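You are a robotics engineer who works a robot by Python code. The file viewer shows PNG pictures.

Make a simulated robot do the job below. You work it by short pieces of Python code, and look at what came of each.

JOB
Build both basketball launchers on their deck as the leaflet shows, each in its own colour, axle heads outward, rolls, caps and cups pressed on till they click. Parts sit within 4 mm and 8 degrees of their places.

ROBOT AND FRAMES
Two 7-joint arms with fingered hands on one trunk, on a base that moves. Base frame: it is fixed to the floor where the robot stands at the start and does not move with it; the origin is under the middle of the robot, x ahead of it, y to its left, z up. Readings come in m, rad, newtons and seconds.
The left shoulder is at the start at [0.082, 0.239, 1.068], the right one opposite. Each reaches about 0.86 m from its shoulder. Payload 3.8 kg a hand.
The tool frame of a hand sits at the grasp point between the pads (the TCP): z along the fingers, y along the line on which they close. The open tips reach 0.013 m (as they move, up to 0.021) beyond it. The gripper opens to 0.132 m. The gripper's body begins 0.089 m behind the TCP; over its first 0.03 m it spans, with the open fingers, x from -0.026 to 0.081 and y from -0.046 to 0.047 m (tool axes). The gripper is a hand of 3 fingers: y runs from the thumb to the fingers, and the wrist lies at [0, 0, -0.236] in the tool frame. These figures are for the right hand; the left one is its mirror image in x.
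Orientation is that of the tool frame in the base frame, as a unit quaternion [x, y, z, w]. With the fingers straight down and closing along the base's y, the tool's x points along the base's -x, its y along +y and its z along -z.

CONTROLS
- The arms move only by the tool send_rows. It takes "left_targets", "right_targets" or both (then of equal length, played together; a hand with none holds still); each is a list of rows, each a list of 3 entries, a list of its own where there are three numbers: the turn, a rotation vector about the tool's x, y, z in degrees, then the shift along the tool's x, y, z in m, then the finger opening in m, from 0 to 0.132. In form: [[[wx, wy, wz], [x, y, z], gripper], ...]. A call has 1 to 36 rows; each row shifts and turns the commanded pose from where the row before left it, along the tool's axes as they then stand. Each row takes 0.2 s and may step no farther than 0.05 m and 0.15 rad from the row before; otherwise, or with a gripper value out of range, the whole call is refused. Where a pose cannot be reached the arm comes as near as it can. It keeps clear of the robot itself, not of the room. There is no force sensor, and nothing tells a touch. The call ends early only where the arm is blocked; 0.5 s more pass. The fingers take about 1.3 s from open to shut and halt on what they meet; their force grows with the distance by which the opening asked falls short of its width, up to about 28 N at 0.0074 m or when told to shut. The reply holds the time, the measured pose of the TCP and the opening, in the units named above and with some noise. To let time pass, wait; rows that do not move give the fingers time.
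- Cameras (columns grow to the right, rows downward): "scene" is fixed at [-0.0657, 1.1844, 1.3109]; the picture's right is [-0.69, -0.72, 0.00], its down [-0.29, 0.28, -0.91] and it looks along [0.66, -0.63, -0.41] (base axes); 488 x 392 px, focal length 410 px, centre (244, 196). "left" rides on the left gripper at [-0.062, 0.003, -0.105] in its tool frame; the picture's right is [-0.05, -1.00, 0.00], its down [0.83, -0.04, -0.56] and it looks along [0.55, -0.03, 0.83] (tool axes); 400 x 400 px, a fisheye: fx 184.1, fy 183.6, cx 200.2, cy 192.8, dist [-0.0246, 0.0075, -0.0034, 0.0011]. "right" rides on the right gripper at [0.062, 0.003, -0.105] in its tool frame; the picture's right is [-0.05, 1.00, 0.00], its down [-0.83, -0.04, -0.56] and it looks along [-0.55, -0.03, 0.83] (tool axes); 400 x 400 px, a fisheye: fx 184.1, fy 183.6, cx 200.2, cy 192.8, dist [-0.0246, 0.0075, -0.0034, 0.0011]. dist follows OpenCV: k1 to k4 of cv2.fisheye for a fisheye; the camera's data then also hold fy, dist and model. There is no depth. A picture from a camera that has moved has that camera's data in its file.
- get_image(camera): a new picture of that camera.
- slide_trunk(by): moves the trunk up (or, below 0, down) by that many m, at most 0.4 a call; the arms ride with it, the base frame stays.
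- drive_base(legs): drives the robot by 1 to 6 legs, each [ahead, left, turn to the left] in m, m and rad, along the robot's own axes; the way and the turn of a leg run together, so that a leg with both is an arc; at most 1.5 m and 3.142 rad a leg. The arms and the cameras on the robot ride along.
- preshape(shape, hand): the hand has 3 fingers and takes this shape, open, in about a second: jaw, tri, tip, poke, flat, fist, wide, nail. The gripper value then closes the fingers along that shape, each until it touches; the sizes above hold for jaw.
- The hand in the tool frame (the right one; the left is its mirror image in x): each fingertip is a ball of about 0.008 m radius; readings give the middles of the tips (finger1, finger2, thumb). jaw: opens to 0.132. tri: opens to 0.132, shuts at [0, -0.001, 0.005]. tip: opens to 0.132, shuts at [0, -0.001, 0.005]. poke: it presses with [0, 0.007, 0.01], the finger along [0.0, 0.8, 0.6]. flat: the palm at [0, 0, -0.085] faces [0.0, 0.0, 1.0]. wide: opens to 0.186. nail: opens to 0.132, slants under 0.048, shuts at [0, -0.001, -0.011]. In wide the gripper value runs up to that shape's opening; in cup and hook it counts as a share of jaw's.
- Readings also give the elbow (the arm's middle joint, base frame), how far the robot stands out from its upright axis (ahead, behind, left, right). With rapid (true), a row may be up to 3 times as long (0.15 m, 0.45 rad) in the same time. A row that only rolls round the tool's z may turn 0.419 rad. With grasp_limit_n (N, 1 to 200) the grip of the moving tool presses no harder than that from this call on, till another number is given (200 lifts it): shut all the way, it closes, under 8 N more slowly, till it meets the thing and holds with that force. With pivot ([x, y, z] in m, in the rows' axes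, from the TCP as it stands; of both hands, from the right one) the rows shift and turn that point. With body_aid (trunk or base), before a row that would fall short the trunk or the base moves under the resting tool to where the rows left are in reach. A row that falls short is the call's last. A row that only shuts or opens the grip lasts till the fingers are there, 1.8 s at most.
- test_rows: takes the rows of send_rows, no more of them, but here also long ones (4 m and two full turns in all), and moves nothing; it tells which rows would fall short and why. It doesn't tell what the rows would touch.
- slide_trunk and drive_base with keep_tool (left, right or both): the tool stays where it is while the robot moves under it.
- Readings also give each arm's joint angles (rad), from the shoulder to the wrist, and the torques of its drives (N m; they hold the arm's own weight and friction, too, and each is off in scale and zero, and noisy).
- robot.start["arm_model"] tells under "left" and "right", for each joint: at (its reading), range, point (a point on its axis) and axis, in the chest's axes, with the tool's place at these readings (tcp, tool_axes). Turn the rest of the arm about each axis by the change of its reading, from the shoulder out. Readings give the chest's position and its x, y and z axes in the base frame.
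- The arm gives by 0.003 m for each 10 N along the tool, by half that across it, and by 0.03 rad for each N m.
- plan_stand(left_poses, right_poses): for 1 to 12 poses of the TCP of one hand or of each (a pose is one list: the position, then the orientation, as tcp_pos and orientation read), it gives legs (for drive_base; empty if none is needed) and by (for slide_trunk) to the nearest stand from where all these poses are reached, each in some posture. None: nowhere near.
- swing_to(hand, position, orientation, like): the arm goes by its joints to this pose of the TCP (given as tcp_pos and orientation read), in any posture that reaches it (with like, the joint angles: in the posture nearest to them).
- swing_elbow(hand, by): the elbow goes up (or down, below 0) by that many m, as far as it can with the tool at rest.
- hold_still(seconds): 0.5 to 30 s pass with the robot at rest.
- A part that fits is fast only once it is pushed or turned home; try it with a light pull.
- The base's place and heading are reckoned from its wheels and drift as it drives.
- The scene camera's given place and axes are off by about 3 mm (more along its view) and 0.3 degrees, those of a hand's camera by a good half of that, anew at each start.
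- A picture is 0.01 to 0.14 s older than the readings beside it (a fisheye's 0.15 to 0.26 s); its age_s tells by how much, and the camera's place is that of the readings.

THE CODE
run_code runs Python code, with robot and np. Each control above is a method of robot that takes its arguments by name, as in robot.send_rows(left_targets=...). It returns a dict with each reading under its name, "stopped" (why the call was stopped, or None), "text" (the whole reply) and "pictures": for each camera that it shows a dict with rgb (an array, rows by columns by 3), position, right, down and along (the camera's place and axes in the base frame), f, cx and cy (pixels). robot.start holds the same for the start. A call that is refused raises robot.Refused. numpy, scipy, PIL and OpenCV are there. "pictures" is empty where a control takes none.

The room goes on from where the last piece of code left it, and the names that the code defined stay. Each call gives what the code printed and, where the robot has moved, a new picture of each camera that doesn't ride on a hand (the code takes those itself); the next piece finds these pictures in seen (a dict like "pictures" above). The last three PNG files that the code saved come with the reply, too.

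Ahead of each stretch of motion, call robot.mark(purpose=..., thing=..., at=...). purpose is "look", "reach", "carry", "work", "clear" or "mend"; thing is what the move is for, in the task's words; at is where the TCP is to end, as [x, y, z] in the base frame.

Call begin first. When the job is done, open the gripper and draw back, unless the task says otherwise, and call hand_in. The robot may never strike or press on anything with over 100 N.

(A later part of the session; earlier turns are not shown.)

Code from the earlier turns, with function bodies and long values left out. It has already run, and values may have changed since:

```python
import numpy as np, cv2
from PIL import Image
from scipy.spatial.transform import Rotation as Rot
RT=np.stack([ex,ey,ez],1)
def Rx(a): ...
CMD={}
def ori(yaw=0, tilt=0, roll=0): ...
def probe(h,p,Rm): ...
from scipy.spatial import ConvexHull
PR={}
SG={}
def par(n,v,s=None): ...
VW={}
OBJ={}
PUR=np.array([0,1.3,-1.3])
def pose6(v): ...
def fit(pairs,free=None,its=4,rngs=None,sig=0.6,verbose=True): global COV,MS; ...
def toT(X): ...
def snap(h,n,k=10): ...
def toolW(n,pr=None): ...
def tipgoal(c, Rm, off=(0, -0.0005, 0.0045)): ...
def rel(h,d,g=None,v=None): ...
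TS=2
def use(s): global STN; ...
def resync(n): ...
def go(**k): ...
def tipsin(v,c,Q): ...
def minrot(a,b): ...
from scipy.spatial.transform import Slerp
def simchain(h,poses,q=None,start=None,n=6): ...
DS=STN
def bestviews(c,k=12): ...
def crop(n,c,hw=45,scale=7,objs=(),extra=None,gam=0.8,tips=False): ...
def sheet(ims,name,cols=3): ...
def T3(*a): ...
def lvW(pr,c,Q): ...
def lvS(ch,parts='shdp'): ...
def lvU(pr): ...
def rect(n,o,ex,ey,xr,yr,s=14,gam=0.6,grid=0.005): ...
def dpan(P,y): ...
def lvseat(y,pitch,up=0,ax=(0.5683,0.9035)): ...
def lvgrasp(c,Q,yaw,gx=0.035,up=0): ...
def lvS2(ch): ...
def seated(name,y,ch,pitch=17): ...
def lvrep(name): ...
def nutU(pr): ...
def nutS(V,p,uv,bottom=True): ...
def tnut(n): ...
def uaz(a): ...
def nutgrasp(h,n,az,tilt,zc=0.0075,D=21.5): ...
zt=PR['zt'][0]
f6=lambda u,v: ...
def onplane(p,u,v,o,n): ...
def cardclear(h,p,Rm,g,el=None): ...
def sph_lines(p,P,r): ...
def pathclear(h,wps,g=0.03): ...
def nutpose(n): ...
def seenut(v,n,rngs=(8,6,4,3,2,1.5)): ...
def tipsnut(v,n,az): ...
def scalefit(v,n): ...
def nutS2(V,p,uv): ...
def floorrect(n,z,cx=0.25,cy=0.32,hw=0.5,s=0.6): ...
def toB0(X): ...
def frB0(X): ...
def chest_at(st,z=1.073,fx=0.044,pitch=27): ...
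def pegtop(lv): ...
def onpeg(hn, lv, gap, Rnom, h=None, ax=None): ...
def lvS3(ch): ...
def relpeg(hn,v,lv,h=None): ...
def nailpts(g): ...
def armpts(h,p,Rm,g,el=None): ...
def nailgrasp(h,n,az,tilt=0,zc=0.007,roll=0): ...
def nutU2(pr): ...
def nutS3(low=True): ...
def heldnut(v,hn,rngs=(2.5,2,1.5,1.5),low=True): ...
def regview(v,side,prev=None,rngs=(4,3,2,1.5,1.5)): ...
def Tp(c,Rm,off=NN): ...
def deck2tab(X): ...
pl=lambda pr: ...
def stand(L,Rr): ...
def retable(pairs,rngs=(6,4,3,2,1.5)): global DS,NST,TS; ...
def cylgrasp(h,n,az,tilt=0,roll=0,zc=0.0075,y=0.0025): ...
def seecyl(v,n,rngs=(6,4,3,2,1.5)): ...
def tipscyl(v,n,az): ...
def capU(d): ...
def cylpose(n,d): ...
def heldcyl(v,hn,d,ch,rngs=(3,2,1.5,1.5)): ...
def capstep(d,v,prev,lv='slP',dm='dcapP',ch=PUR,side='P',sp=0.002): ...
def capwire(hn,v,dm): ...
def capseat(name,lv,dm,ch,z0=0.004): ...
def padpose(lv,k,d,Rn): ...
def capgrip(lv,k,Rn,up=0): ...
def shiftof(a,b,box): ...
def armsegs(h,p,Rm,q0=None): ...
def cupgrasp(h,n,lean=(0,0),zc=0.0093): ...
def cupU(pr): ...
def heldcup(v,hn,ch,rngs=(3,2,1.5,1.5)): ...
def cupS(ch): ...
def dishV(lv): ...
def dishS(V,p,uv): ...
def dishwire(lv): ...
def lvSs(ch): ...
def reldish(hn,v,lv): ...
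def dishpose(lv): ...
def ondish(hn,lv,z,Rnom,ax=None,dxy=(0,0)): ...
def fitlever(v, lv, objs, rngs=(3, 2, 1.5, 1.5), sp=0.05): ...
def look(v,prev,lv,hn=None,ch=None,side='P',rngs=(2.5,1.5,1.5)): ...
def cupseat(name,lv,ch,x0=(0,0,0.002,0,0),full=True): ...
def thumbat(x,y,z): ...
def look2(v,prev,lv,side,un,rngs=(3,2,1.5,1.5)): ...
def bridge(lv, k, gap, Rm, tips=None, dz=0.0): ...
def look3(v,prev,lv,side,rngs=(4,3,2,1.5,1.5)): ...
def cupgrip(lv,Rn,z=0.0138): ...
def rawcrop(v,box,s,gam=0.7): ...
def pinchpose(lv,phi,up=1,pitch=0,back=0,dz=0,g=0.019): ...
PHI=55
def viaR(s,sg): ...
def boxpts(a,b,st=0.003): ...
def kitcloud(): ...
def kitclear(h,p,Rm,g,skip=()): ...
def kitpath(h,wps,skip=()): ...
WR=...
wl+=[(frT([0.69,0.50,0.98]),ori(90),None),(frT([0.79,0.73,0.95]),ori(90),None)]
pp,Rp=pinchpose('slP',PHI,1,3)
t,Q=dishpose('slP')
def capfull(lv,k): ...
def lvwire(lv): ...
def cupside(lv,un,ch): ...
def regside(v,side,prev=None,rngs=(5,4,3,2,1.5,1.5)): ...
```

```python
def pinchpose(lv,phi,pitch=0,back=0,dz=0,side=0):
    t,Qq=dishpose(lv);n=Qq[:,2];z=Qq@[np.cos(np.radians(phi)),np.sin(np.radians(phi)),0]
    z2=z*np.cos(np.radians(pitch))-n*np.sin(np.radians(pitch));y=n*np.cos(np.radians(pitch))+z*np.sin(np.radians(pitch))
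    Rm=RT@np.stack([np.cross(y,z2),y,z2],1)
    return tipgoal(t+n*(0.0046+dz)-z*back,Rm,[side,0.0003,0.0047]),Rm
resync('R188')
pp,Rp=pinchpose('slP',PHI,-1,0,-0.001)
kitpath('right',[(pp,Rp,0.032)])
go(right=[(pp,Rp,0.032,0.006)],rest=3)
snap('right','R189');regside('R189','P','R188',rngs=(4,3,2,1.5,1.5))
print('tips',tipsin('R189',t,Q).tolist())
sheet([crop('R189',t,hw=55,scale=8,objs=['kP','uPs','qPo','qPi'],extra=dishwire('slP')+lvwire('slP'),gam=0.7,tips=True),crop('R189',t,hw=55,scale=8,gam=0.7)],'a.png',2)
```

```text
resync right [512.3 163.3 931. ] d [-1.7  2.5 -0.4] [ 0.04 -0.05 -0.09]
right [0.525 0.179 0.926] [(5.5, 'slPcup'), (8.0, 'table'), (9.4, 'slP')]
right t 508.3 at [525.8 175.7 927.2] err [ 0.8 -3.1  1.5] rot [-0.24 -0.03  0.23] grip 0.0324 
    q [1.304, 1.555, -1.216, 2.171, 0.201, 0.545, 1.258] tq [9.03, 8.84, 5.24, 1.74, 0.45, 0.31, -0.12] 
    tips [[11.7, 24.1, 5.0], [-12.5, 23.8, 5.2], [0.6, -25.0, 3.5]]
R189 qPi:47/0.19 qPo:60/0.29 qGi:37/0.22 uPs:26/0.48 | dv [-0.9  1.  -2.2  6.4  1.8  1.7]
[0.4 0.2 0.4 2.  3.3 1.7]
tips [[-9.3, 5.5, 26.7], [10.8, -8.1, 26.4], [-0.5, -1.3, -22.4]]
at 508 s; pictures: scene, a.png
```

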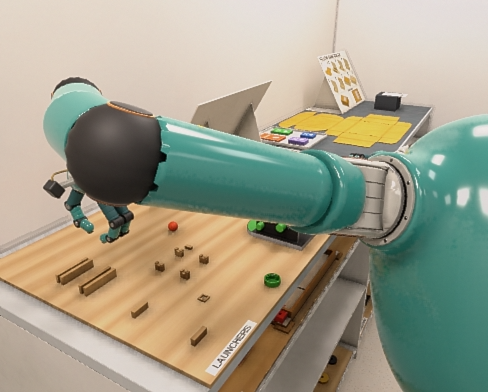

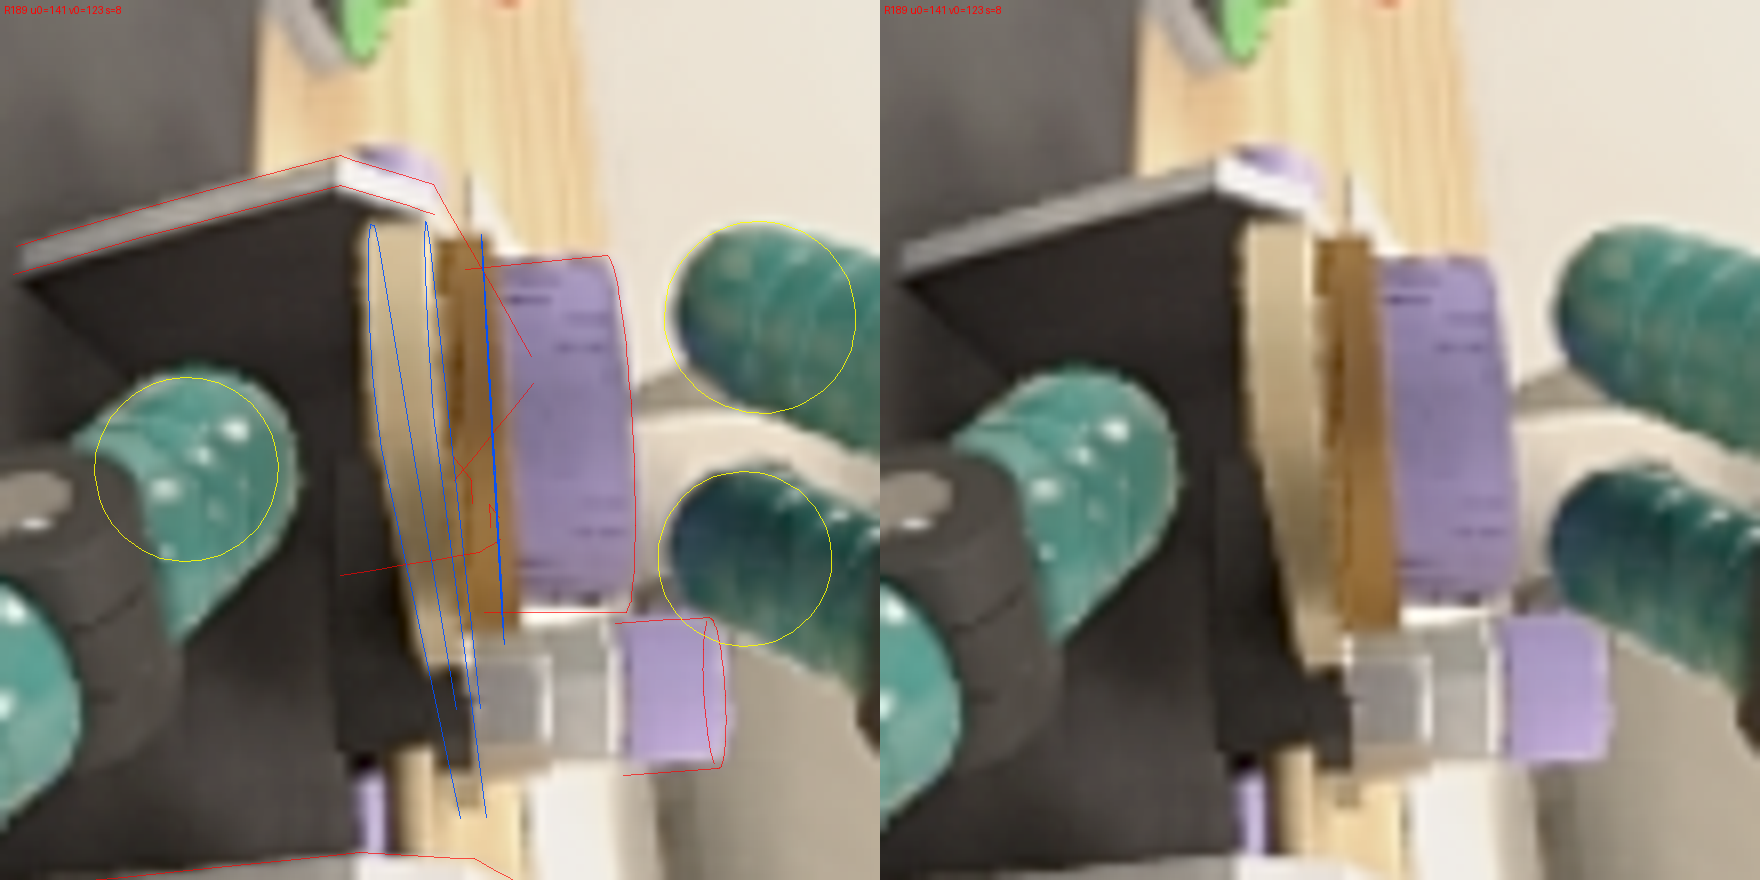

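```python
robot.mark(purpose='work',thing='purple cup',at=pp.tolist())
go(right=[rel('right',Q@[-0.0002,0.0016,0.0006],g=0.026,v=0.002)],grip={'right':0.0},rest=4,grasp_limit_n=24)
snap('right','R190');SG['v_R190'][1][:]=[0.002]*3+[0.005]*3;PR['v_R190'][:]=PR['v_R189']
fit([('R190',x) for x in['qPi','qPo','qGi']],free=lambda n:n=='v_R190',its=4,rngs=[3,2,1.5,1.5])
print('tips',tipsin('R190',t,Q).tolist())
sheet([crop('R190',t,hw=55,scale=8,objs=['kP','uPs','qPo','qPi'],extra=dishwire('slP')+lvwire('slP'),gam=0.7,tips=True),crop('R190',t,hw=55,scale=8,gam=0.7)],'a.png',2)
sheet([rawcrop(x,(172,140,232,210),14) for x in('R189','R190')],'b.png',2)
```

```text
right t 514.8 at [525.9 177.8 927.7] err [ 1.  -2.6  1.4] rot [-0.33 -0.25  0.32] grip 0.0139 
    q [1.304, 1.555, -1.213, 2.178, 0.201, 0.538, 1.257] tq [7.45, 8.56, 4.47, 1.18, 0.48, 0.05, -0.05] 
    tips [[12.1, 14.6, 4.8], [-11.5, 12.1, 5.3], [-0.5, -14.5, 2.9]]
R190 qPi:50/0.21 qPo:56/0.55 qGi:37/0.21 | dv [-2.5  3.1  0.8 -4.1 -3.  -4.5]
tips [[-11.1, 9.3, 20.1], [8.6, -3.8, 17.9], [-1.4, 0.6, -8.9]]
at 519 s; pictures: scene, a.png, b.png
```

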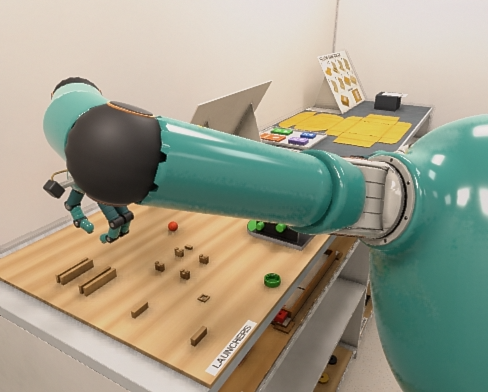

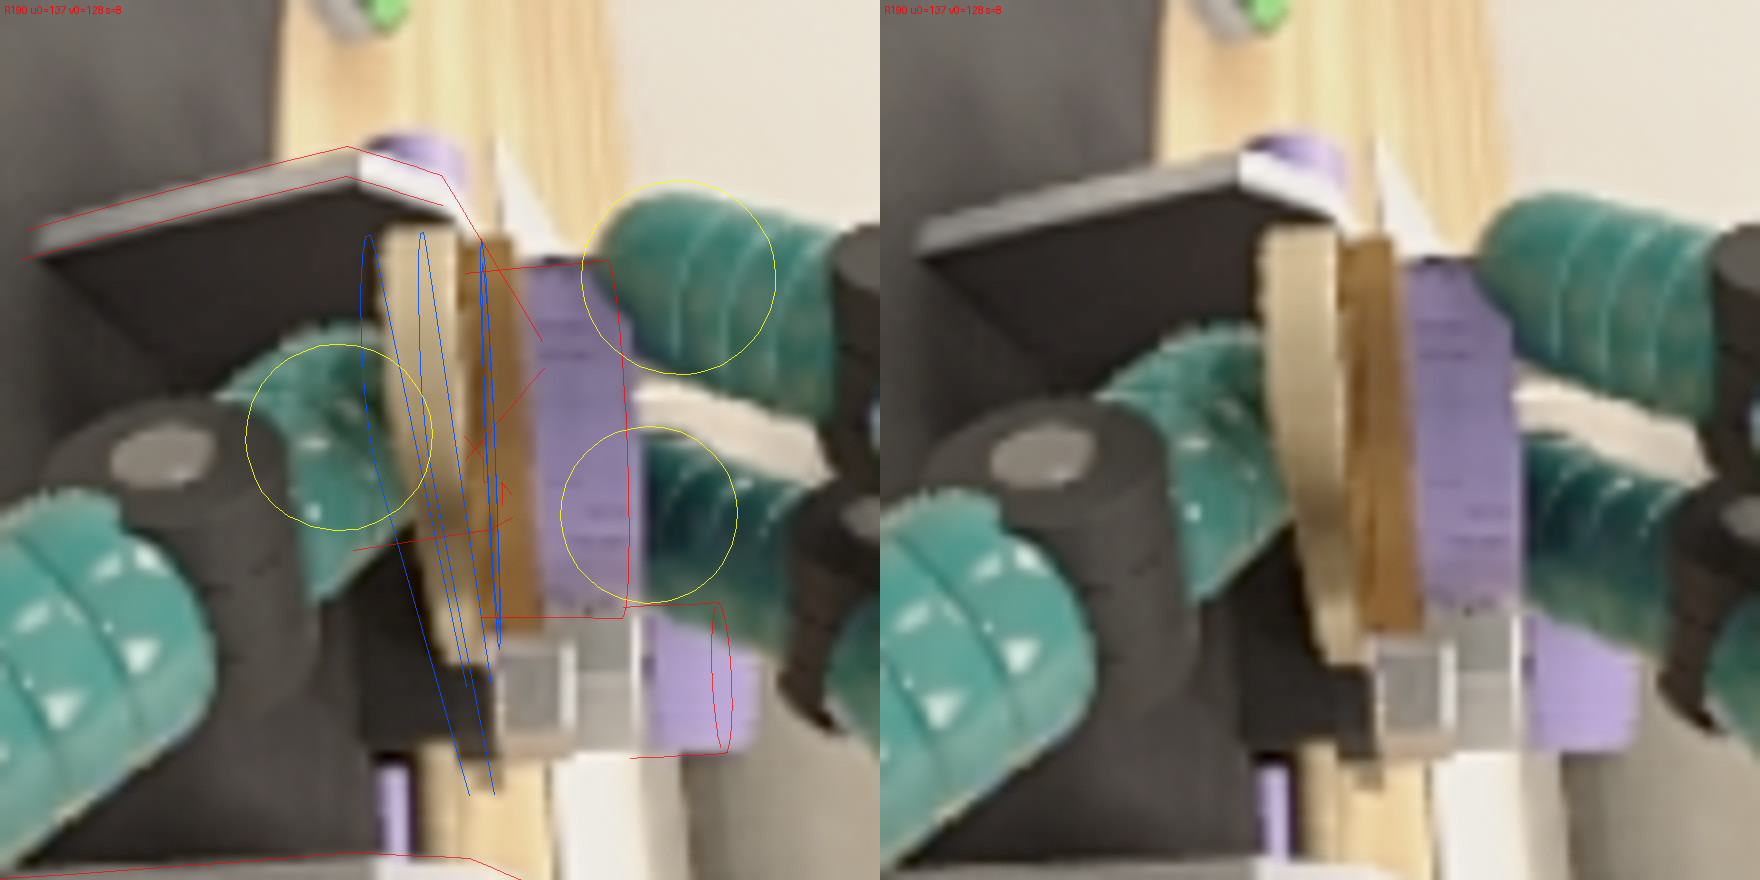

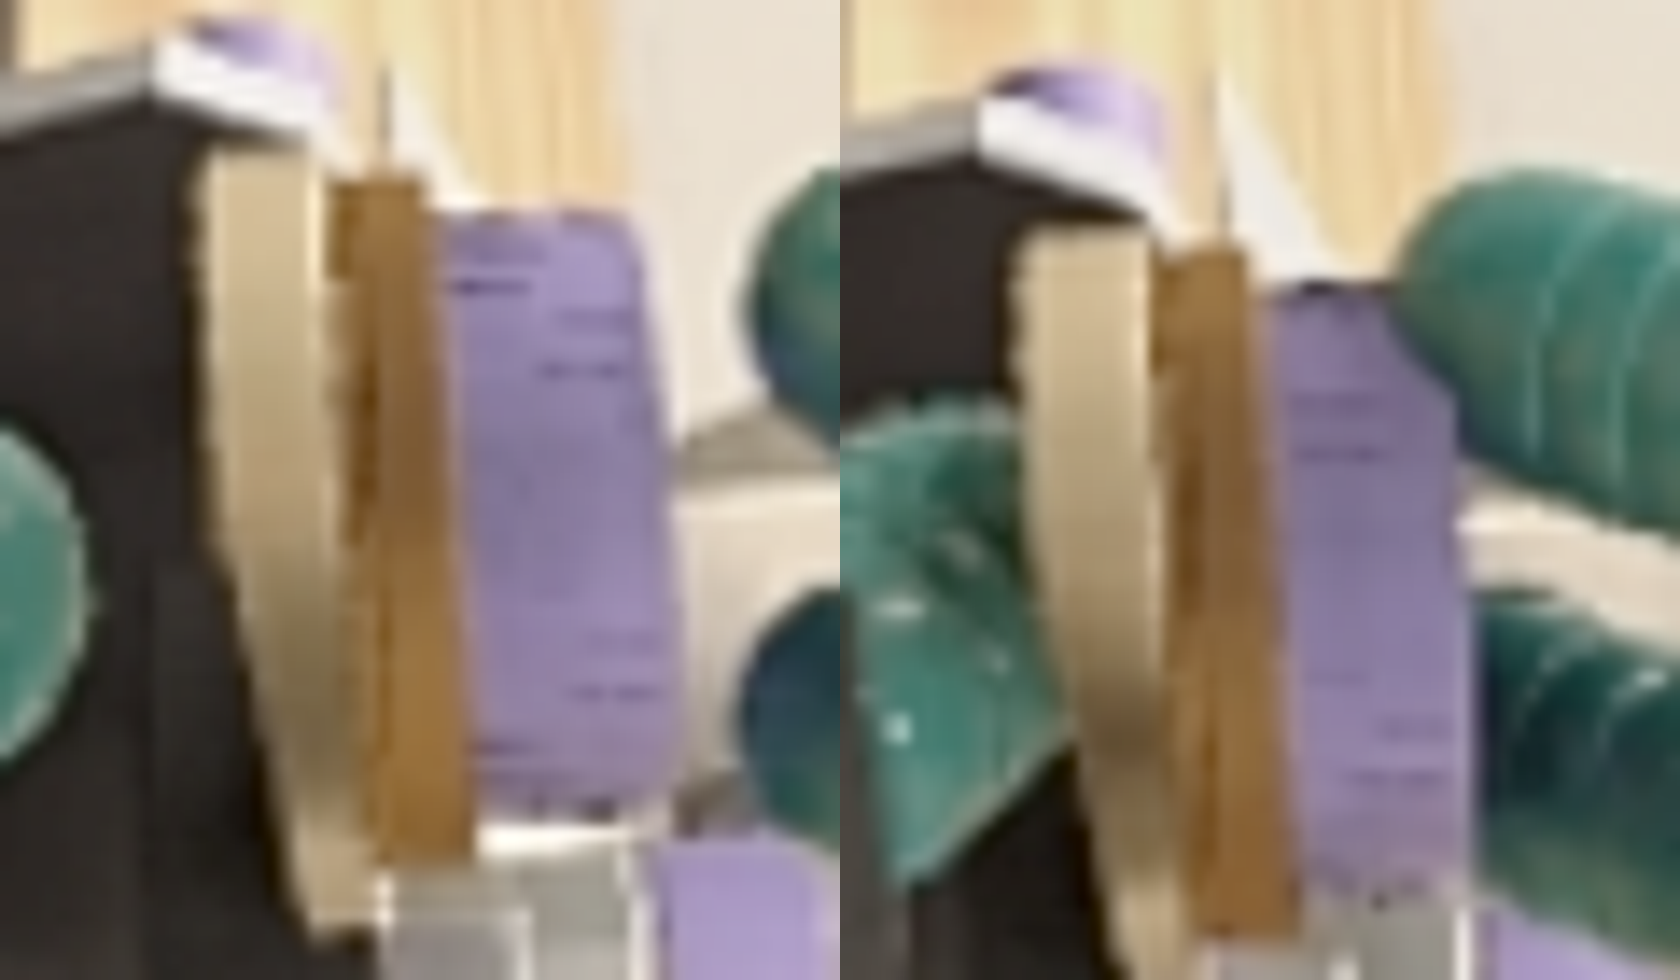

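```python
robot.mark(purpose='clear',thing='purple cup',at=CMD['right'][0].tolist())
go(right=[rel('right',[0,0,0],g=0.012),],rest=0,quiet=True) if False else None
go(grip={'right':0.04},rest=2)
snap('right','R191');SG['v_R191'][1][:]=[0.002]*3+[0.005]*3;PR['v_R191'][:]=PR['v_R189']
fit([('R191',x) for x in['qPi','qPo','qGi']],free=lambda n:n=='v_R191',its=4,rngs=[3,2,1.5,1.5])
sheet([crop('R191',t,hw=55,scale=8,objs=['kP','uPs','qPo','qPi'],extra=dishwire('slP')+lvwire('slP'),gam=0.7,tips=True),crop('R191',t,hw=110,scale=4,gam=0.7)],'a.png',2)
sheet([rawcrop(x,(178,145,230,210),11) for x in('R189','R190','R191')],'b.png',3)
```

```text
right t 521.0 at [526.  177.7 927.3] err [ 1.  -2.7  1. ] rot [-0.41 -0.03  0.33] grip 0.0401 
    q [1.306, 1.555, -1.215, 2.178, 0.201, 0.536, 1.26] tq [9.17, 7.95, 5.43, 1.46, 0.48, 0.37, -0.13] 
    tips [[12.2, 27.7, 5.2], [-12.4, 28.6, 5.4], [0.8, -29.1, 4.3]]
R191 qPi:49/0.15 qPo:63/0.21 qGi:37/0.20 | dv [-1.4  1.2 -0.1  2.   0.5 -2.9]
at 521 s; pictures: scene, a.png, b.png
```

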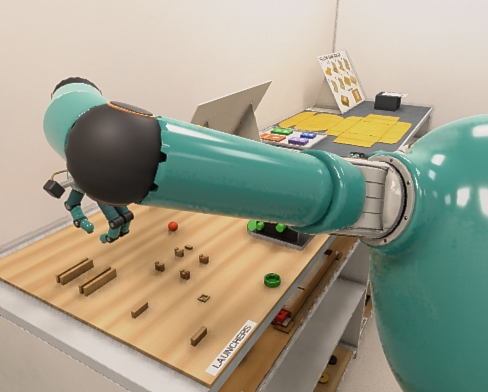

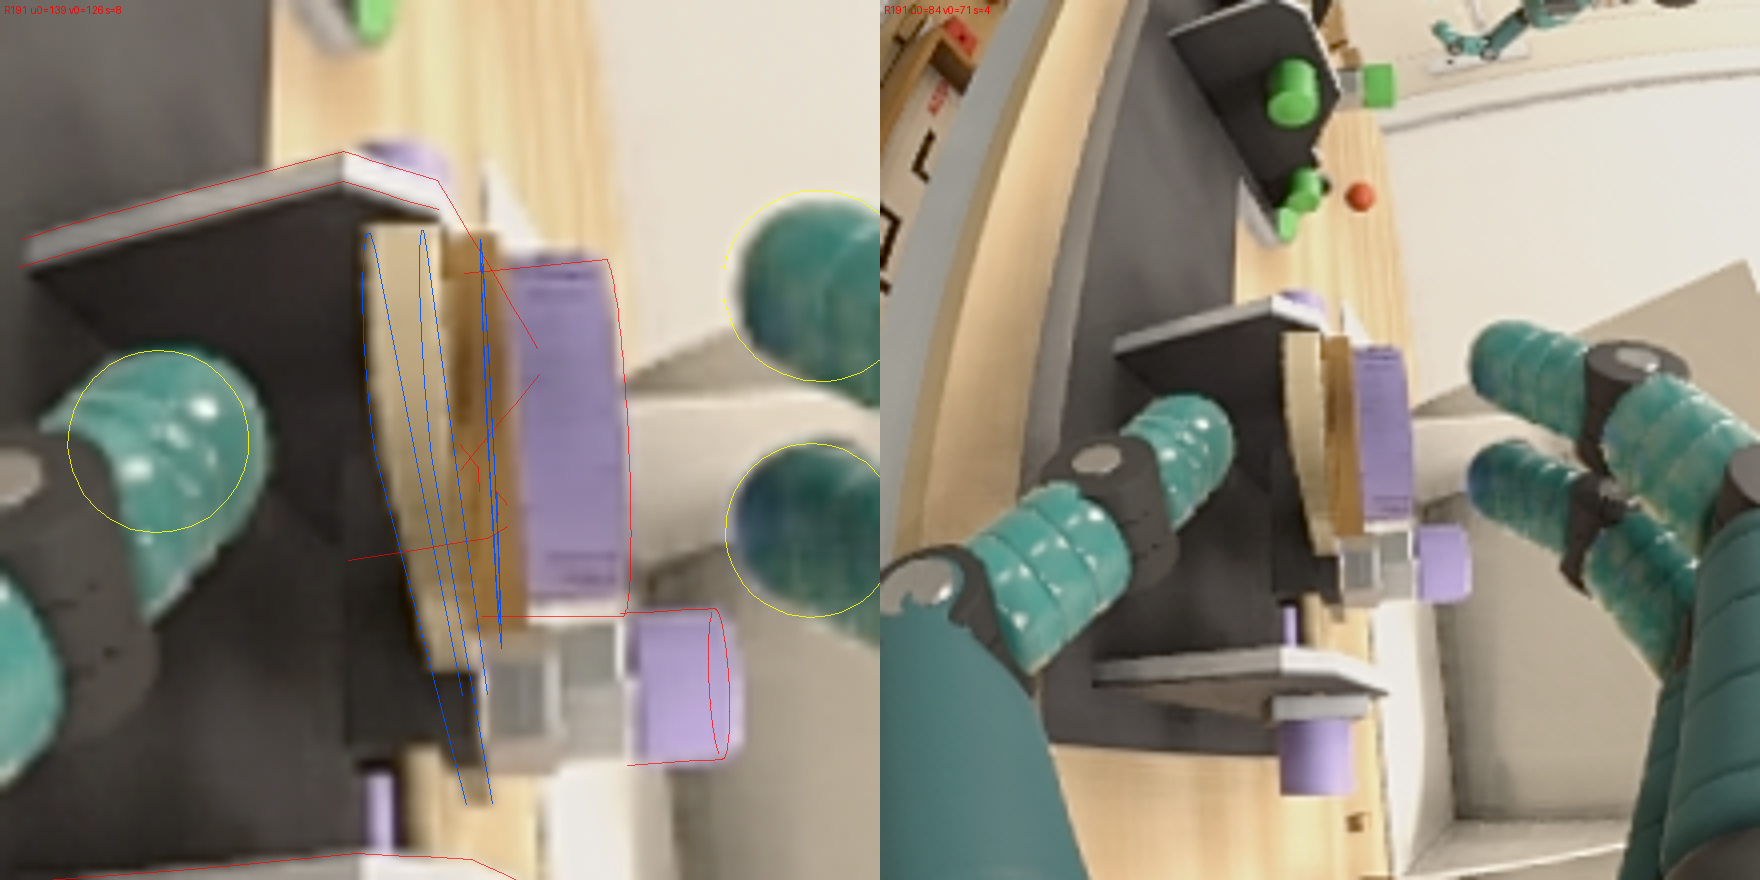

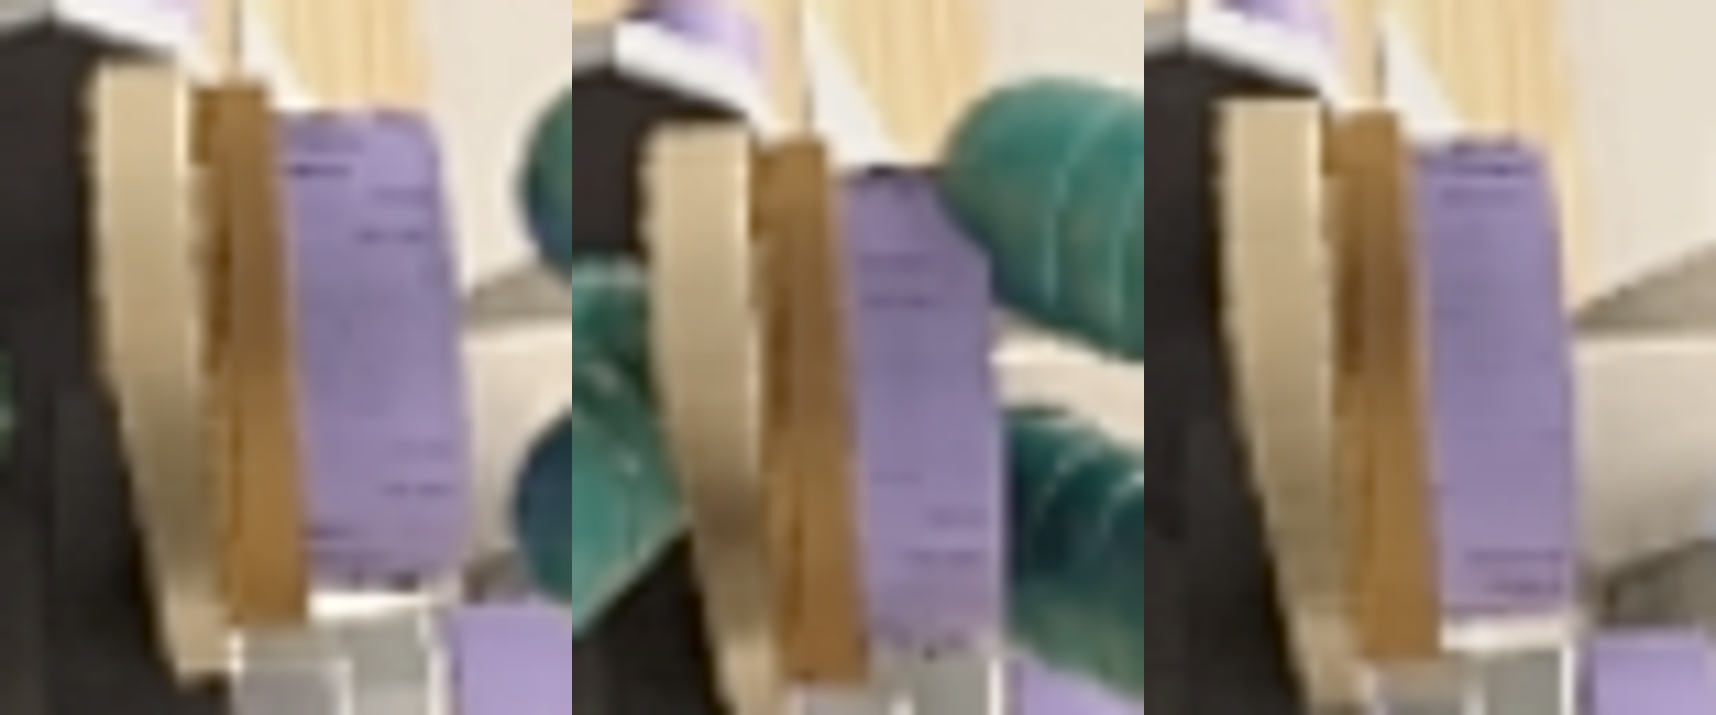

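```python
resync('R191')
PR['uP'][2]=0.0008;SG['uP'][0][:]=PR['uP']
def jawgrip(lv,yaw,z):
    t,Qq=dishpose(lv);Rn=ori(yaw);Rm=RT@minrot(-(RT.T@Rn)[:,2],Qq[:,2])@RT.T@Rn@Rx(JT)
    return tipgoal(t+Qq[:,2]*z,Rm,[0,0.0,0.0046]),Rm
JT=0
for JT in(1.5,-1.5):
    p_,R_=jawgrip('slP',25,0.012);T=np.array([[0.012,0.020,0.0052],[-0.012,0.020,0.0052],[0,-0.023,0.004]]);print(JT,np.round((toT(p_+T@R_.T)-t)@Q*1000,1).tolist())
JT=1.5
pG,RG=jawgrip('slP',25,0.012);n=RT@Q[:,2]
pb=CMD['right'][0]-CMD['right'][1][:,2]*0.04
sl=Slerp([0,1],Rot.from_matrix(np.array([CMD['right'][1],RG])))
WR=[(pb,None,0.04,0.015),(pb+RT@[-0.005,-0.005,0.035],sl(0.35).as_matrix(),0.04),(pG+n*0.036+RT@[-0.012,-0.012,0],sl(0.75).as_matrix(),0.038),(pG+n*0.022,RG,0.036),(pG+n*0.012,RG,0.036,0.006)]
KC=kitcloud();kitpath('right',WR+[(pG,RG,0.036)]);go(right=WR,test=True)
q=simchain('right',[w[:2] for w in WR[1:]])
use(TS);Rc=ori(25)@Rx(JT);pc=tipgoal(np.r_[PR['cupG'],zt+0.0092],Rc,[0,0,0.0046]);use(DS)
simchain('right',[(pc+[0,0,0.1],Rc),(pc,Rc)],q=q,start=(pG,RG));print(probe('right',pc,Rc))
```

```text
resync right [524.6 179.8 926.8] d [-0.4 -0.6  0.4] [-0.25 -0.03  0.12]
1.5 [[-19.1, 13.3, 10.9], [2.8, 23.1, 10.9], [9.4, -21.0, 13.2]]
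-1.5 [[-19.1, 13.4, 11.9], [2.8, 23.2, 11.9], [9.4, -21.0, 12.0]]
right [0.503 0.147 0.932] [(10.1, 'slPcup'), (10.9, 'table'), (12.4, 'slP')]
right [0.498 0.142 0.967] [(22.4, 'slP'), (24.7, 'slPcup'), (30.4, 'Po')]
right [0.529 0.17  0.973] [(21.4, 'slPcup'), (32.3, 'Po'), (36.3, 'slP')]
right [0.537 0.182 0.959] [(15.2, 'slPcup'), (27.0, 'slP'), (28.2, 'Po')]
right [0.534 0.182 0.949] [(7.2, 'slPcup'), (17.6, 'slP'), (19.0, 'Po')]
right [0.531 0.183 0.938] [(3.3, 'slPcup'), (8.9, 'slP'), (10.2, 'Po')]
23 rows: ['every row is in reach']
right [0.498 0.142 0.967] q [ 1.82  1.58 -1.34  2.   -0.45  1.05  1.83] worst 0.0000 elbow [ 0.17 -0.12  1.14] turn 37
right [0.529 0.17  0.973] q [ 2.19  1.14 -1.42  1.79 -0.85  1.48  2.  ] worst 0.0000 elbow [ 0.31 -0.07  1.18] turn 42
right [0.537 0.182 0.959] q [ 2.32  0.89 -1.51  1.75 -1.03  1.67  1.96] worst 0.0000 elbow [ 0.38 -0.02  1.2 ] turn 26
right [0.534 0.182 0.949] q [ 2.31  0.89 -1.52  1.77 -1.04  1.65  1.97] worst 0.0000 elbow [ 0.38 -0.02  1.2 ] turn 0
right [0.519 0.578 0.973] q [ 2.73 -0.06 -1.36  1.29 -1.02  1.44  2.5 ] worst 0.0000 elbow [0.44 0.3  1.24] turn 16
right [0.519 0.578 0.873] q [ 2.61 -0.14 -1.5   1.37 -1.13  1.27  2.57] worst 0.0000 elbow [0.46 0.3  1.19] turn 0
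every row is in reach
at 521 s; pictures: scene
```

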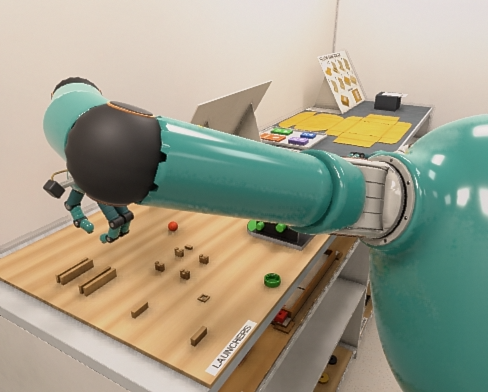

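```python
JT=-1.5
pG,RG=jawgrip('slP',25,0.012)
sl=Slerp([0,1],Rot.from_matrix(np.array([CMD['right'][1],RG])))
WR=[(pb,None,0.04,0.015),(pb+RT@[-0.005,-0.005,0.035],sl(0.35).as_matrix(),0.04),(pG+n*0.036+RT@[-0.012,-0.012,0],sl(0.75).as_matrix(),0.038),(pG+n*0.022,RG,0.036),(pG+n*0.012,RG,0.036,0.006)]
robot.mark(purpose='reach',thing='purple cup',at=pG.tolist())
go(right=WR,rest=3)
par('v_R0z',np.zeros(6))
cupseat('uP','slP',PUR,(0.0,0.0,0.0008,0.0,0),full=False);SG['uP'][1][:]=[0.0004,0.0004,0.002,0.01,0.01]
def look4(v,prev,lv,side,rngs=(5,4,3,2,1.5,1.5),lever=True,un=True):
    snap('left' if v[0]=='L' else 'right',v);SG['v_'+v][1][:]=[0.002]*3+[0.005]*3
    if prev: PR['v_'+v][:]=PR['v_'+prev]
    fit([(v,x) for x in['deck','dsc','q%si'%side,'q%so'%side]],free=lambda n:n=='v_'+v,its=len(rngs),rngs=rngs)
    if lever: fitlever(v,lv,[lv+'s','dsh'+side,'k'+side],sp=0.03)
    t,Q=dishpose(lv);u='u'+side
    if un: fit([(v,u)],free=lambda n:n==u,its=4,rngs=[3,2,1.5,1.5]);print(u,np.round(PR[u][:3]*1000,1),np.round(np.degrees(PR[u][3:]),1))
    print('tips',tipsin(v,t,Q).tolist())
    sheet([crop(v,t,hw=88,scale=5,objs=[lv+'s','k'+side,'dsh'+side,'q%si'%side,'q%so'%side]+([u] if un else []),gam=0.65,tips=True),crop(v,t,hw=40,scale=11,gam=0.7)],'a.png',2)
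look4('R192',None,'slP','P')
```

```text
right t 525.7 at [536.2 179.1 952.3] err [ 1.8 -3.1  2.8] rot [-0.01  0.06 -0.07] grip 0.0372 
    q [2.253, 0.902, -1.45, 1.742, -1.031, 1.688, 1.958] tq [15.4, 3.61, 5.09, -1.74, 0.34, 0.09, -0.01] 
    tips [[11.9, 26.9, 5.7], [-11.5, 26.2, 4.8], [0.3, -26.6, 3.5]]
R192 deck:71/0.23 dsc:29/0.43 qPi:44/0.15 qPo:9/0.17 | dv [-0.8 -0.4 -0.8 -1.5  7.3 -2.8]
R192 slPs:38/0.15 dshP:19/0.34 kP:21/0.15 | dv [-0.8 -0.4 -0.8 -1.5  7.3 -2.8]
slP axle pt [0.5692 0.1837 0.9028] angles [ 1.  15.2  0.1] peg top [0.616  0.1833 0.9286] dish [0.5269 0.1834 0.9221]
R192 uP:23/0.24 | dv [-0.8 -0.4 -0.8 -1.5  7.3 -2.8]
uP [-0.2  0.2  2.6] [ 0.  -0.1]
tips [[-23.1, 17.0, 23.9], [-1.5, 26.1, 24.5], [9.8, -26.8, 24.2]]
at 526 s; pictures: scene, a.png
```

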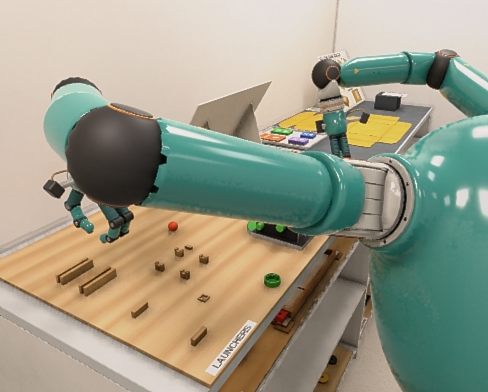

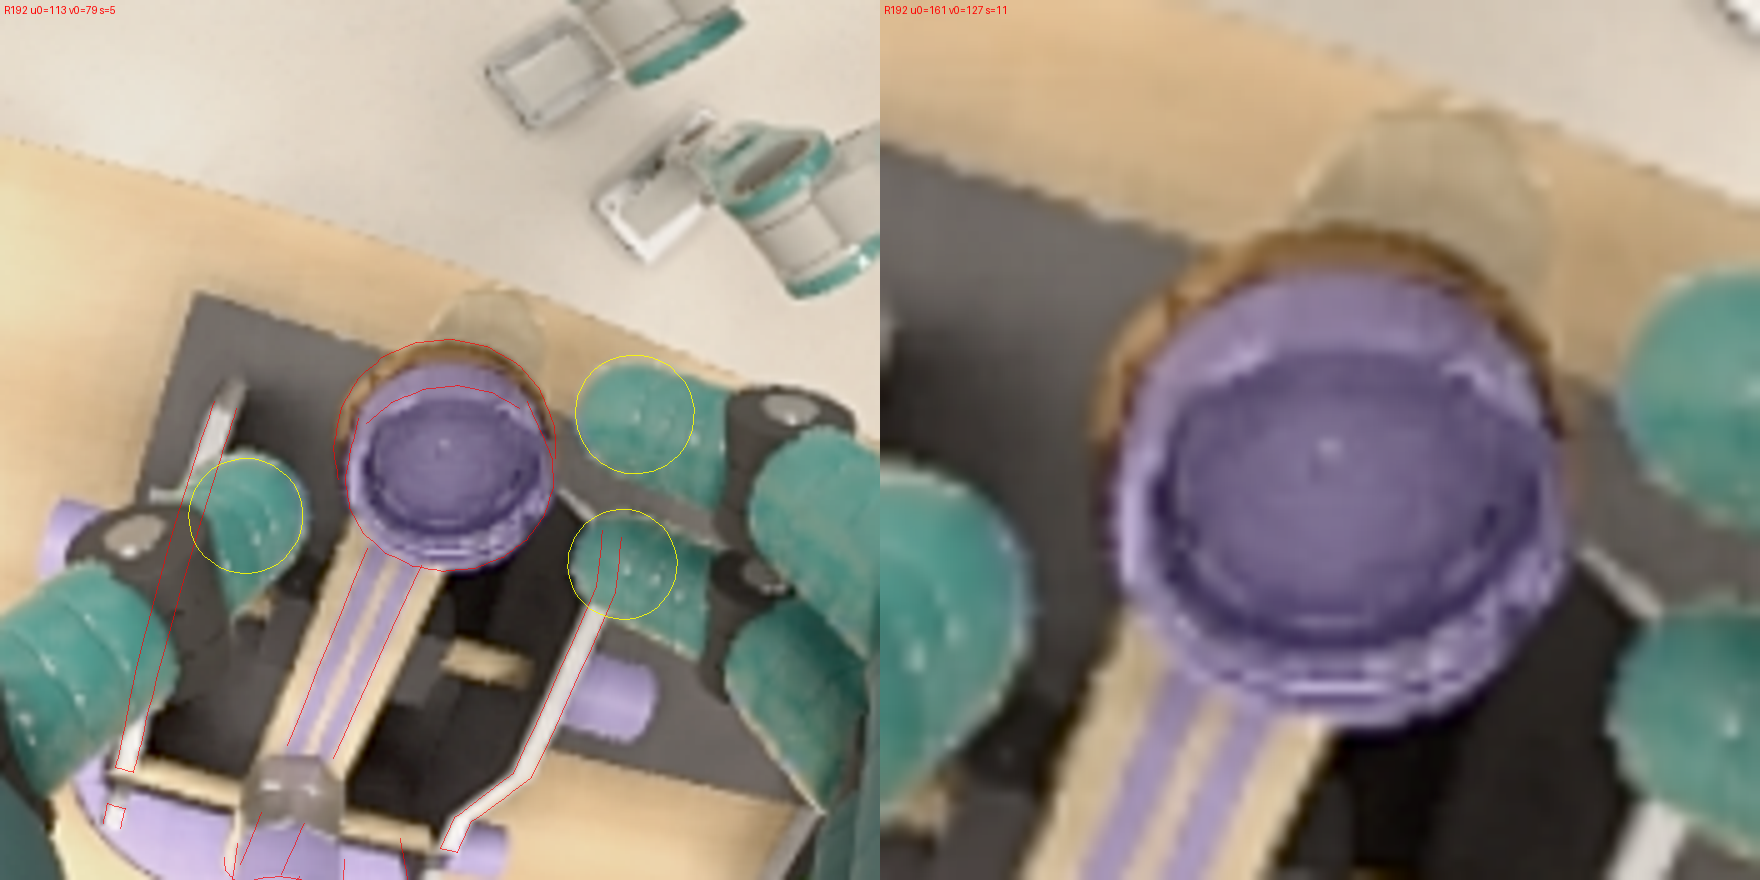

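```python
resync('R192')
pG,RG=jawgrip('slP',25,0.0118);t,Q=dishpose('slP');n=RT@Q[:,2]
go(right=[(pG+n*0.006,RG,0.035,0.004),(pG,RG,0.033,0.003)],grip={'right':0.0},rest=2,grasp_limit_n=5)
look4('R193','R192','slP','P',rngs=(3,2,1.5,1.5),un=False)
```

```text
resync right [534.1 180.3 949.7] d [-0.4 -1.9  0.2] [ 0.09  0.48 -0.2 ]
right t 528.4 at [534.2 184.3 938.1] err [2.4 1.3 0.4] rot [-0.13 -0.33  0.04] grip 0.0245 
    q [2.238, 0.902, -1.456, 1.775, -1.056, 1.655, 1.977] tq [14.86, 3.47, 4.8, -1.28, 0.31, 0.02, -0.13] 
    tips [[12.1, 19.0, 5.1], [-12.2, 19.1, 6.1], [0.0, -20.9, 4.1]]
R193 deck:69/0.17 dsc:21/0.29 qPi:43/0.11 qPo:9/0.11 | dv [-0.5 -0.9 -1.1 -0.4  6.9 -3.3]
R193 slPs:39/0.22 dshP:13/0.20 kP:23/0.13 | dv [-0.5 -0.9 -1.1 -0.4  6.9 -3.3]
slP axle pt [0.5692 0.1846 0.9028] angles [ 0.9 15.5 -0.5] peg top [0.6162 0.1838 0.9284] dish [0.527  0.1847 0.9223]
tips [[-18.7, 11.3, 10.9], [3.3, 21.8, 10.0], [9.3, -19.6, 11.0]]
at 528 s; pictures: scene, a.png
```

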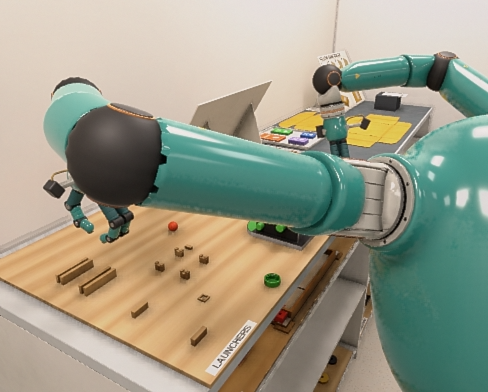

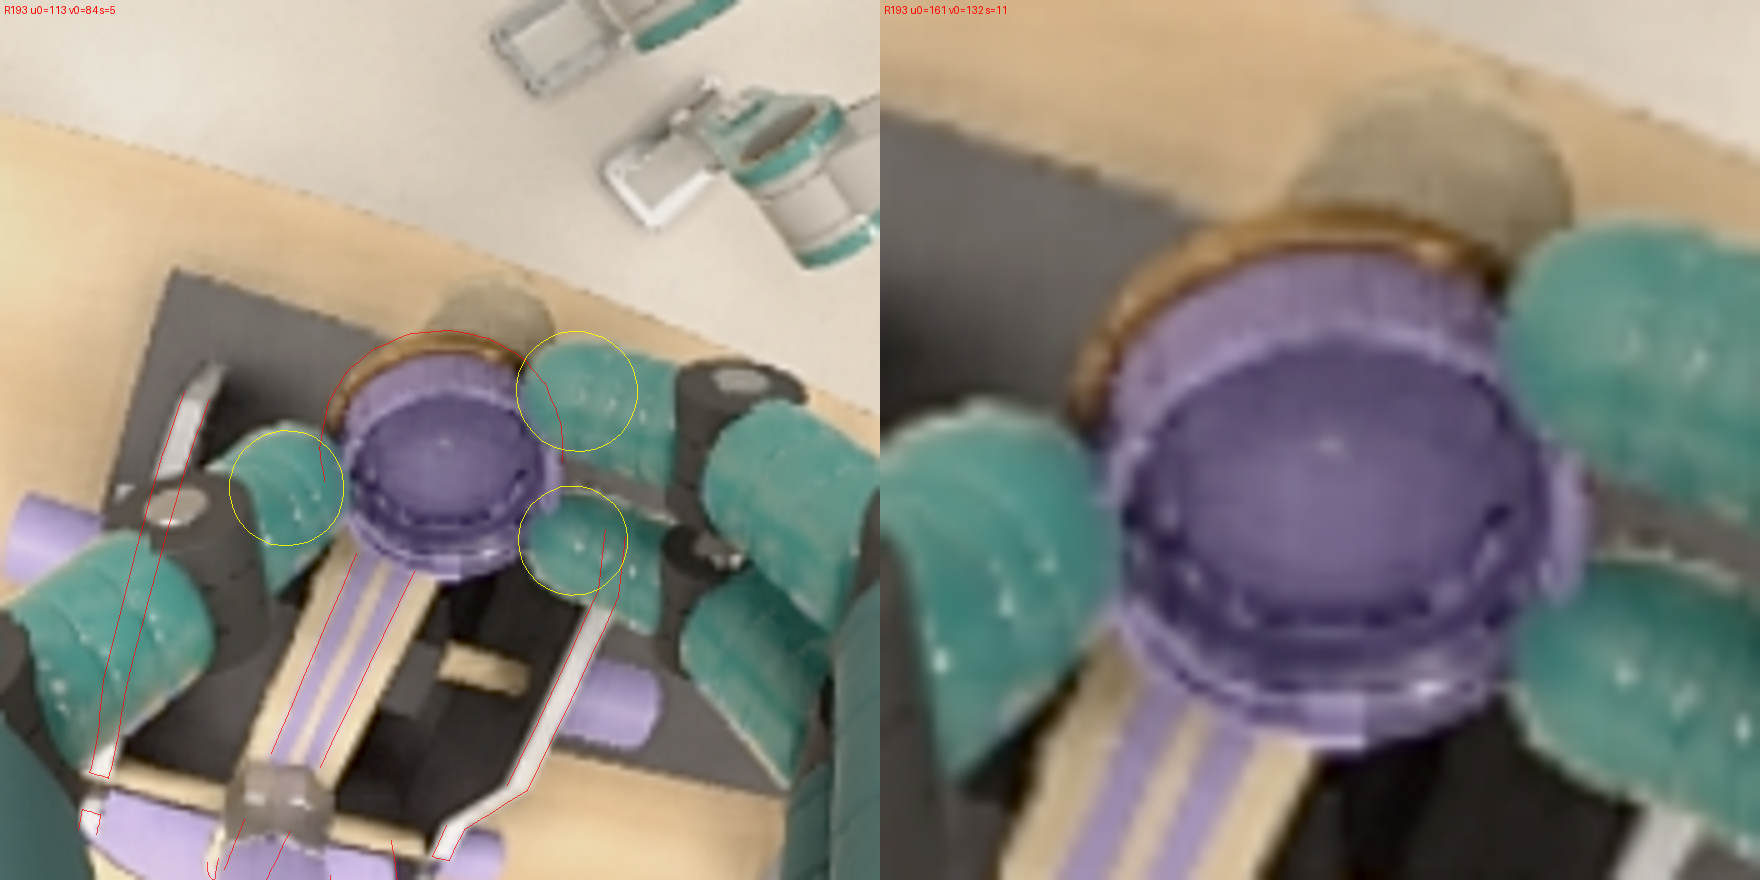

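```python
t,Q=dishpose('slP');slP2=PR['slP'].copy()
robot.mark(purpose='work',thing='purple cup',at=(CMD['right'][0]+RT@Q[:,2]*0.0035).tolist())
go(right=[rel('right',Q@[0,0,0.0038],v=0.0015)],rest=2)
v='R194';snap('right',v);SG['v_'+v][1][:]=[0.0015]*3+[0.004]*3;PR['v_'+v][:]=PR['v_R193']
fit([(v,x) for x in['deck','dsc','qPi','qPo']],free=lambda n:n=='v_'+v,its=3,rngs=[3,2,1.5])
par('slP',slP2,[0.002,0.0008,0.004,0.01,0.08,0.01])
fit([(v,x) for x in['slPs','dshP','kP']],free=lambda n:n=='slP',its=6,rngs=[5,4,3,2,1.5,1.5]);lvrep('slP')
print(tipsin(v,*dishpose('slP')).tolist(),np.round(toolW(v)[0]-toolW('R193')[0],4))
sheet([rawcrop(x,(160,128,240,208),11) for x in('R193','R194')],'a.png',2)
sheet([rawcrop(x,(100,110,290,300),4) for x in('R193','R194')],'b.png',2)
print(shiftof('R193','R194',(172,144,212,156)),shiftof('R193','R194',(185,165,215,195)),shiftof('R193','R194',(140,133,165,150)))
```

```text
right t 530.1 at [536.2 183.5 941.7] err [3.4 0.5 0.3] rot [-0.15 -0.21 -0.06] grip 0.0243 
    q [2.243, 0.901, -1.454, 1.766, -1.052, 1.662, 1.976] tq [15.51, 3.84, 5.5, -1.44, 0.27, -0.02, -0.1] 
    tips [[12.1, 19.0, 5.1], [-12.2, 19.1, 6.1], [0.0, -20.1, 4.1]]
R194 deck:76/0.20 dsc:21/0.46 qPi:39/0.14 qPo:17/0.14 | dv [-1.3 -0.4 -1.2 -1.   6.6 -1.1]
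R194 slPs:37/0.15 dshP:14/0.15 kP:22/0.14 | dv [-1.3 -0.4 -1.2 -1.   6.6 -1.1]
slP axle pt [0.5699 0.1846 0.9045] angles [ 0.1 17.4 -0.6] peg top [0.6177 0.184  0.9285] dish [0.5284 0.185  0.9253]
[[-18.9, 10.8, 10.9], [3.0, 21.4, 10.7], [8.9, -19.2, 11.5]] [0.0017 0.     0.0034]
(np.float64(-0.9455961522426799), np.float64(1.25), np.float64(-0.5)) (np.float64(-0.8775265333200767), np.float64(0.25), np.float64(-0.1)) (np.float64(-0.9910319874799767), np.float64(0.75), np.float64(-1.4))
at 530 s; pictures: scene, a.png, b.png
```

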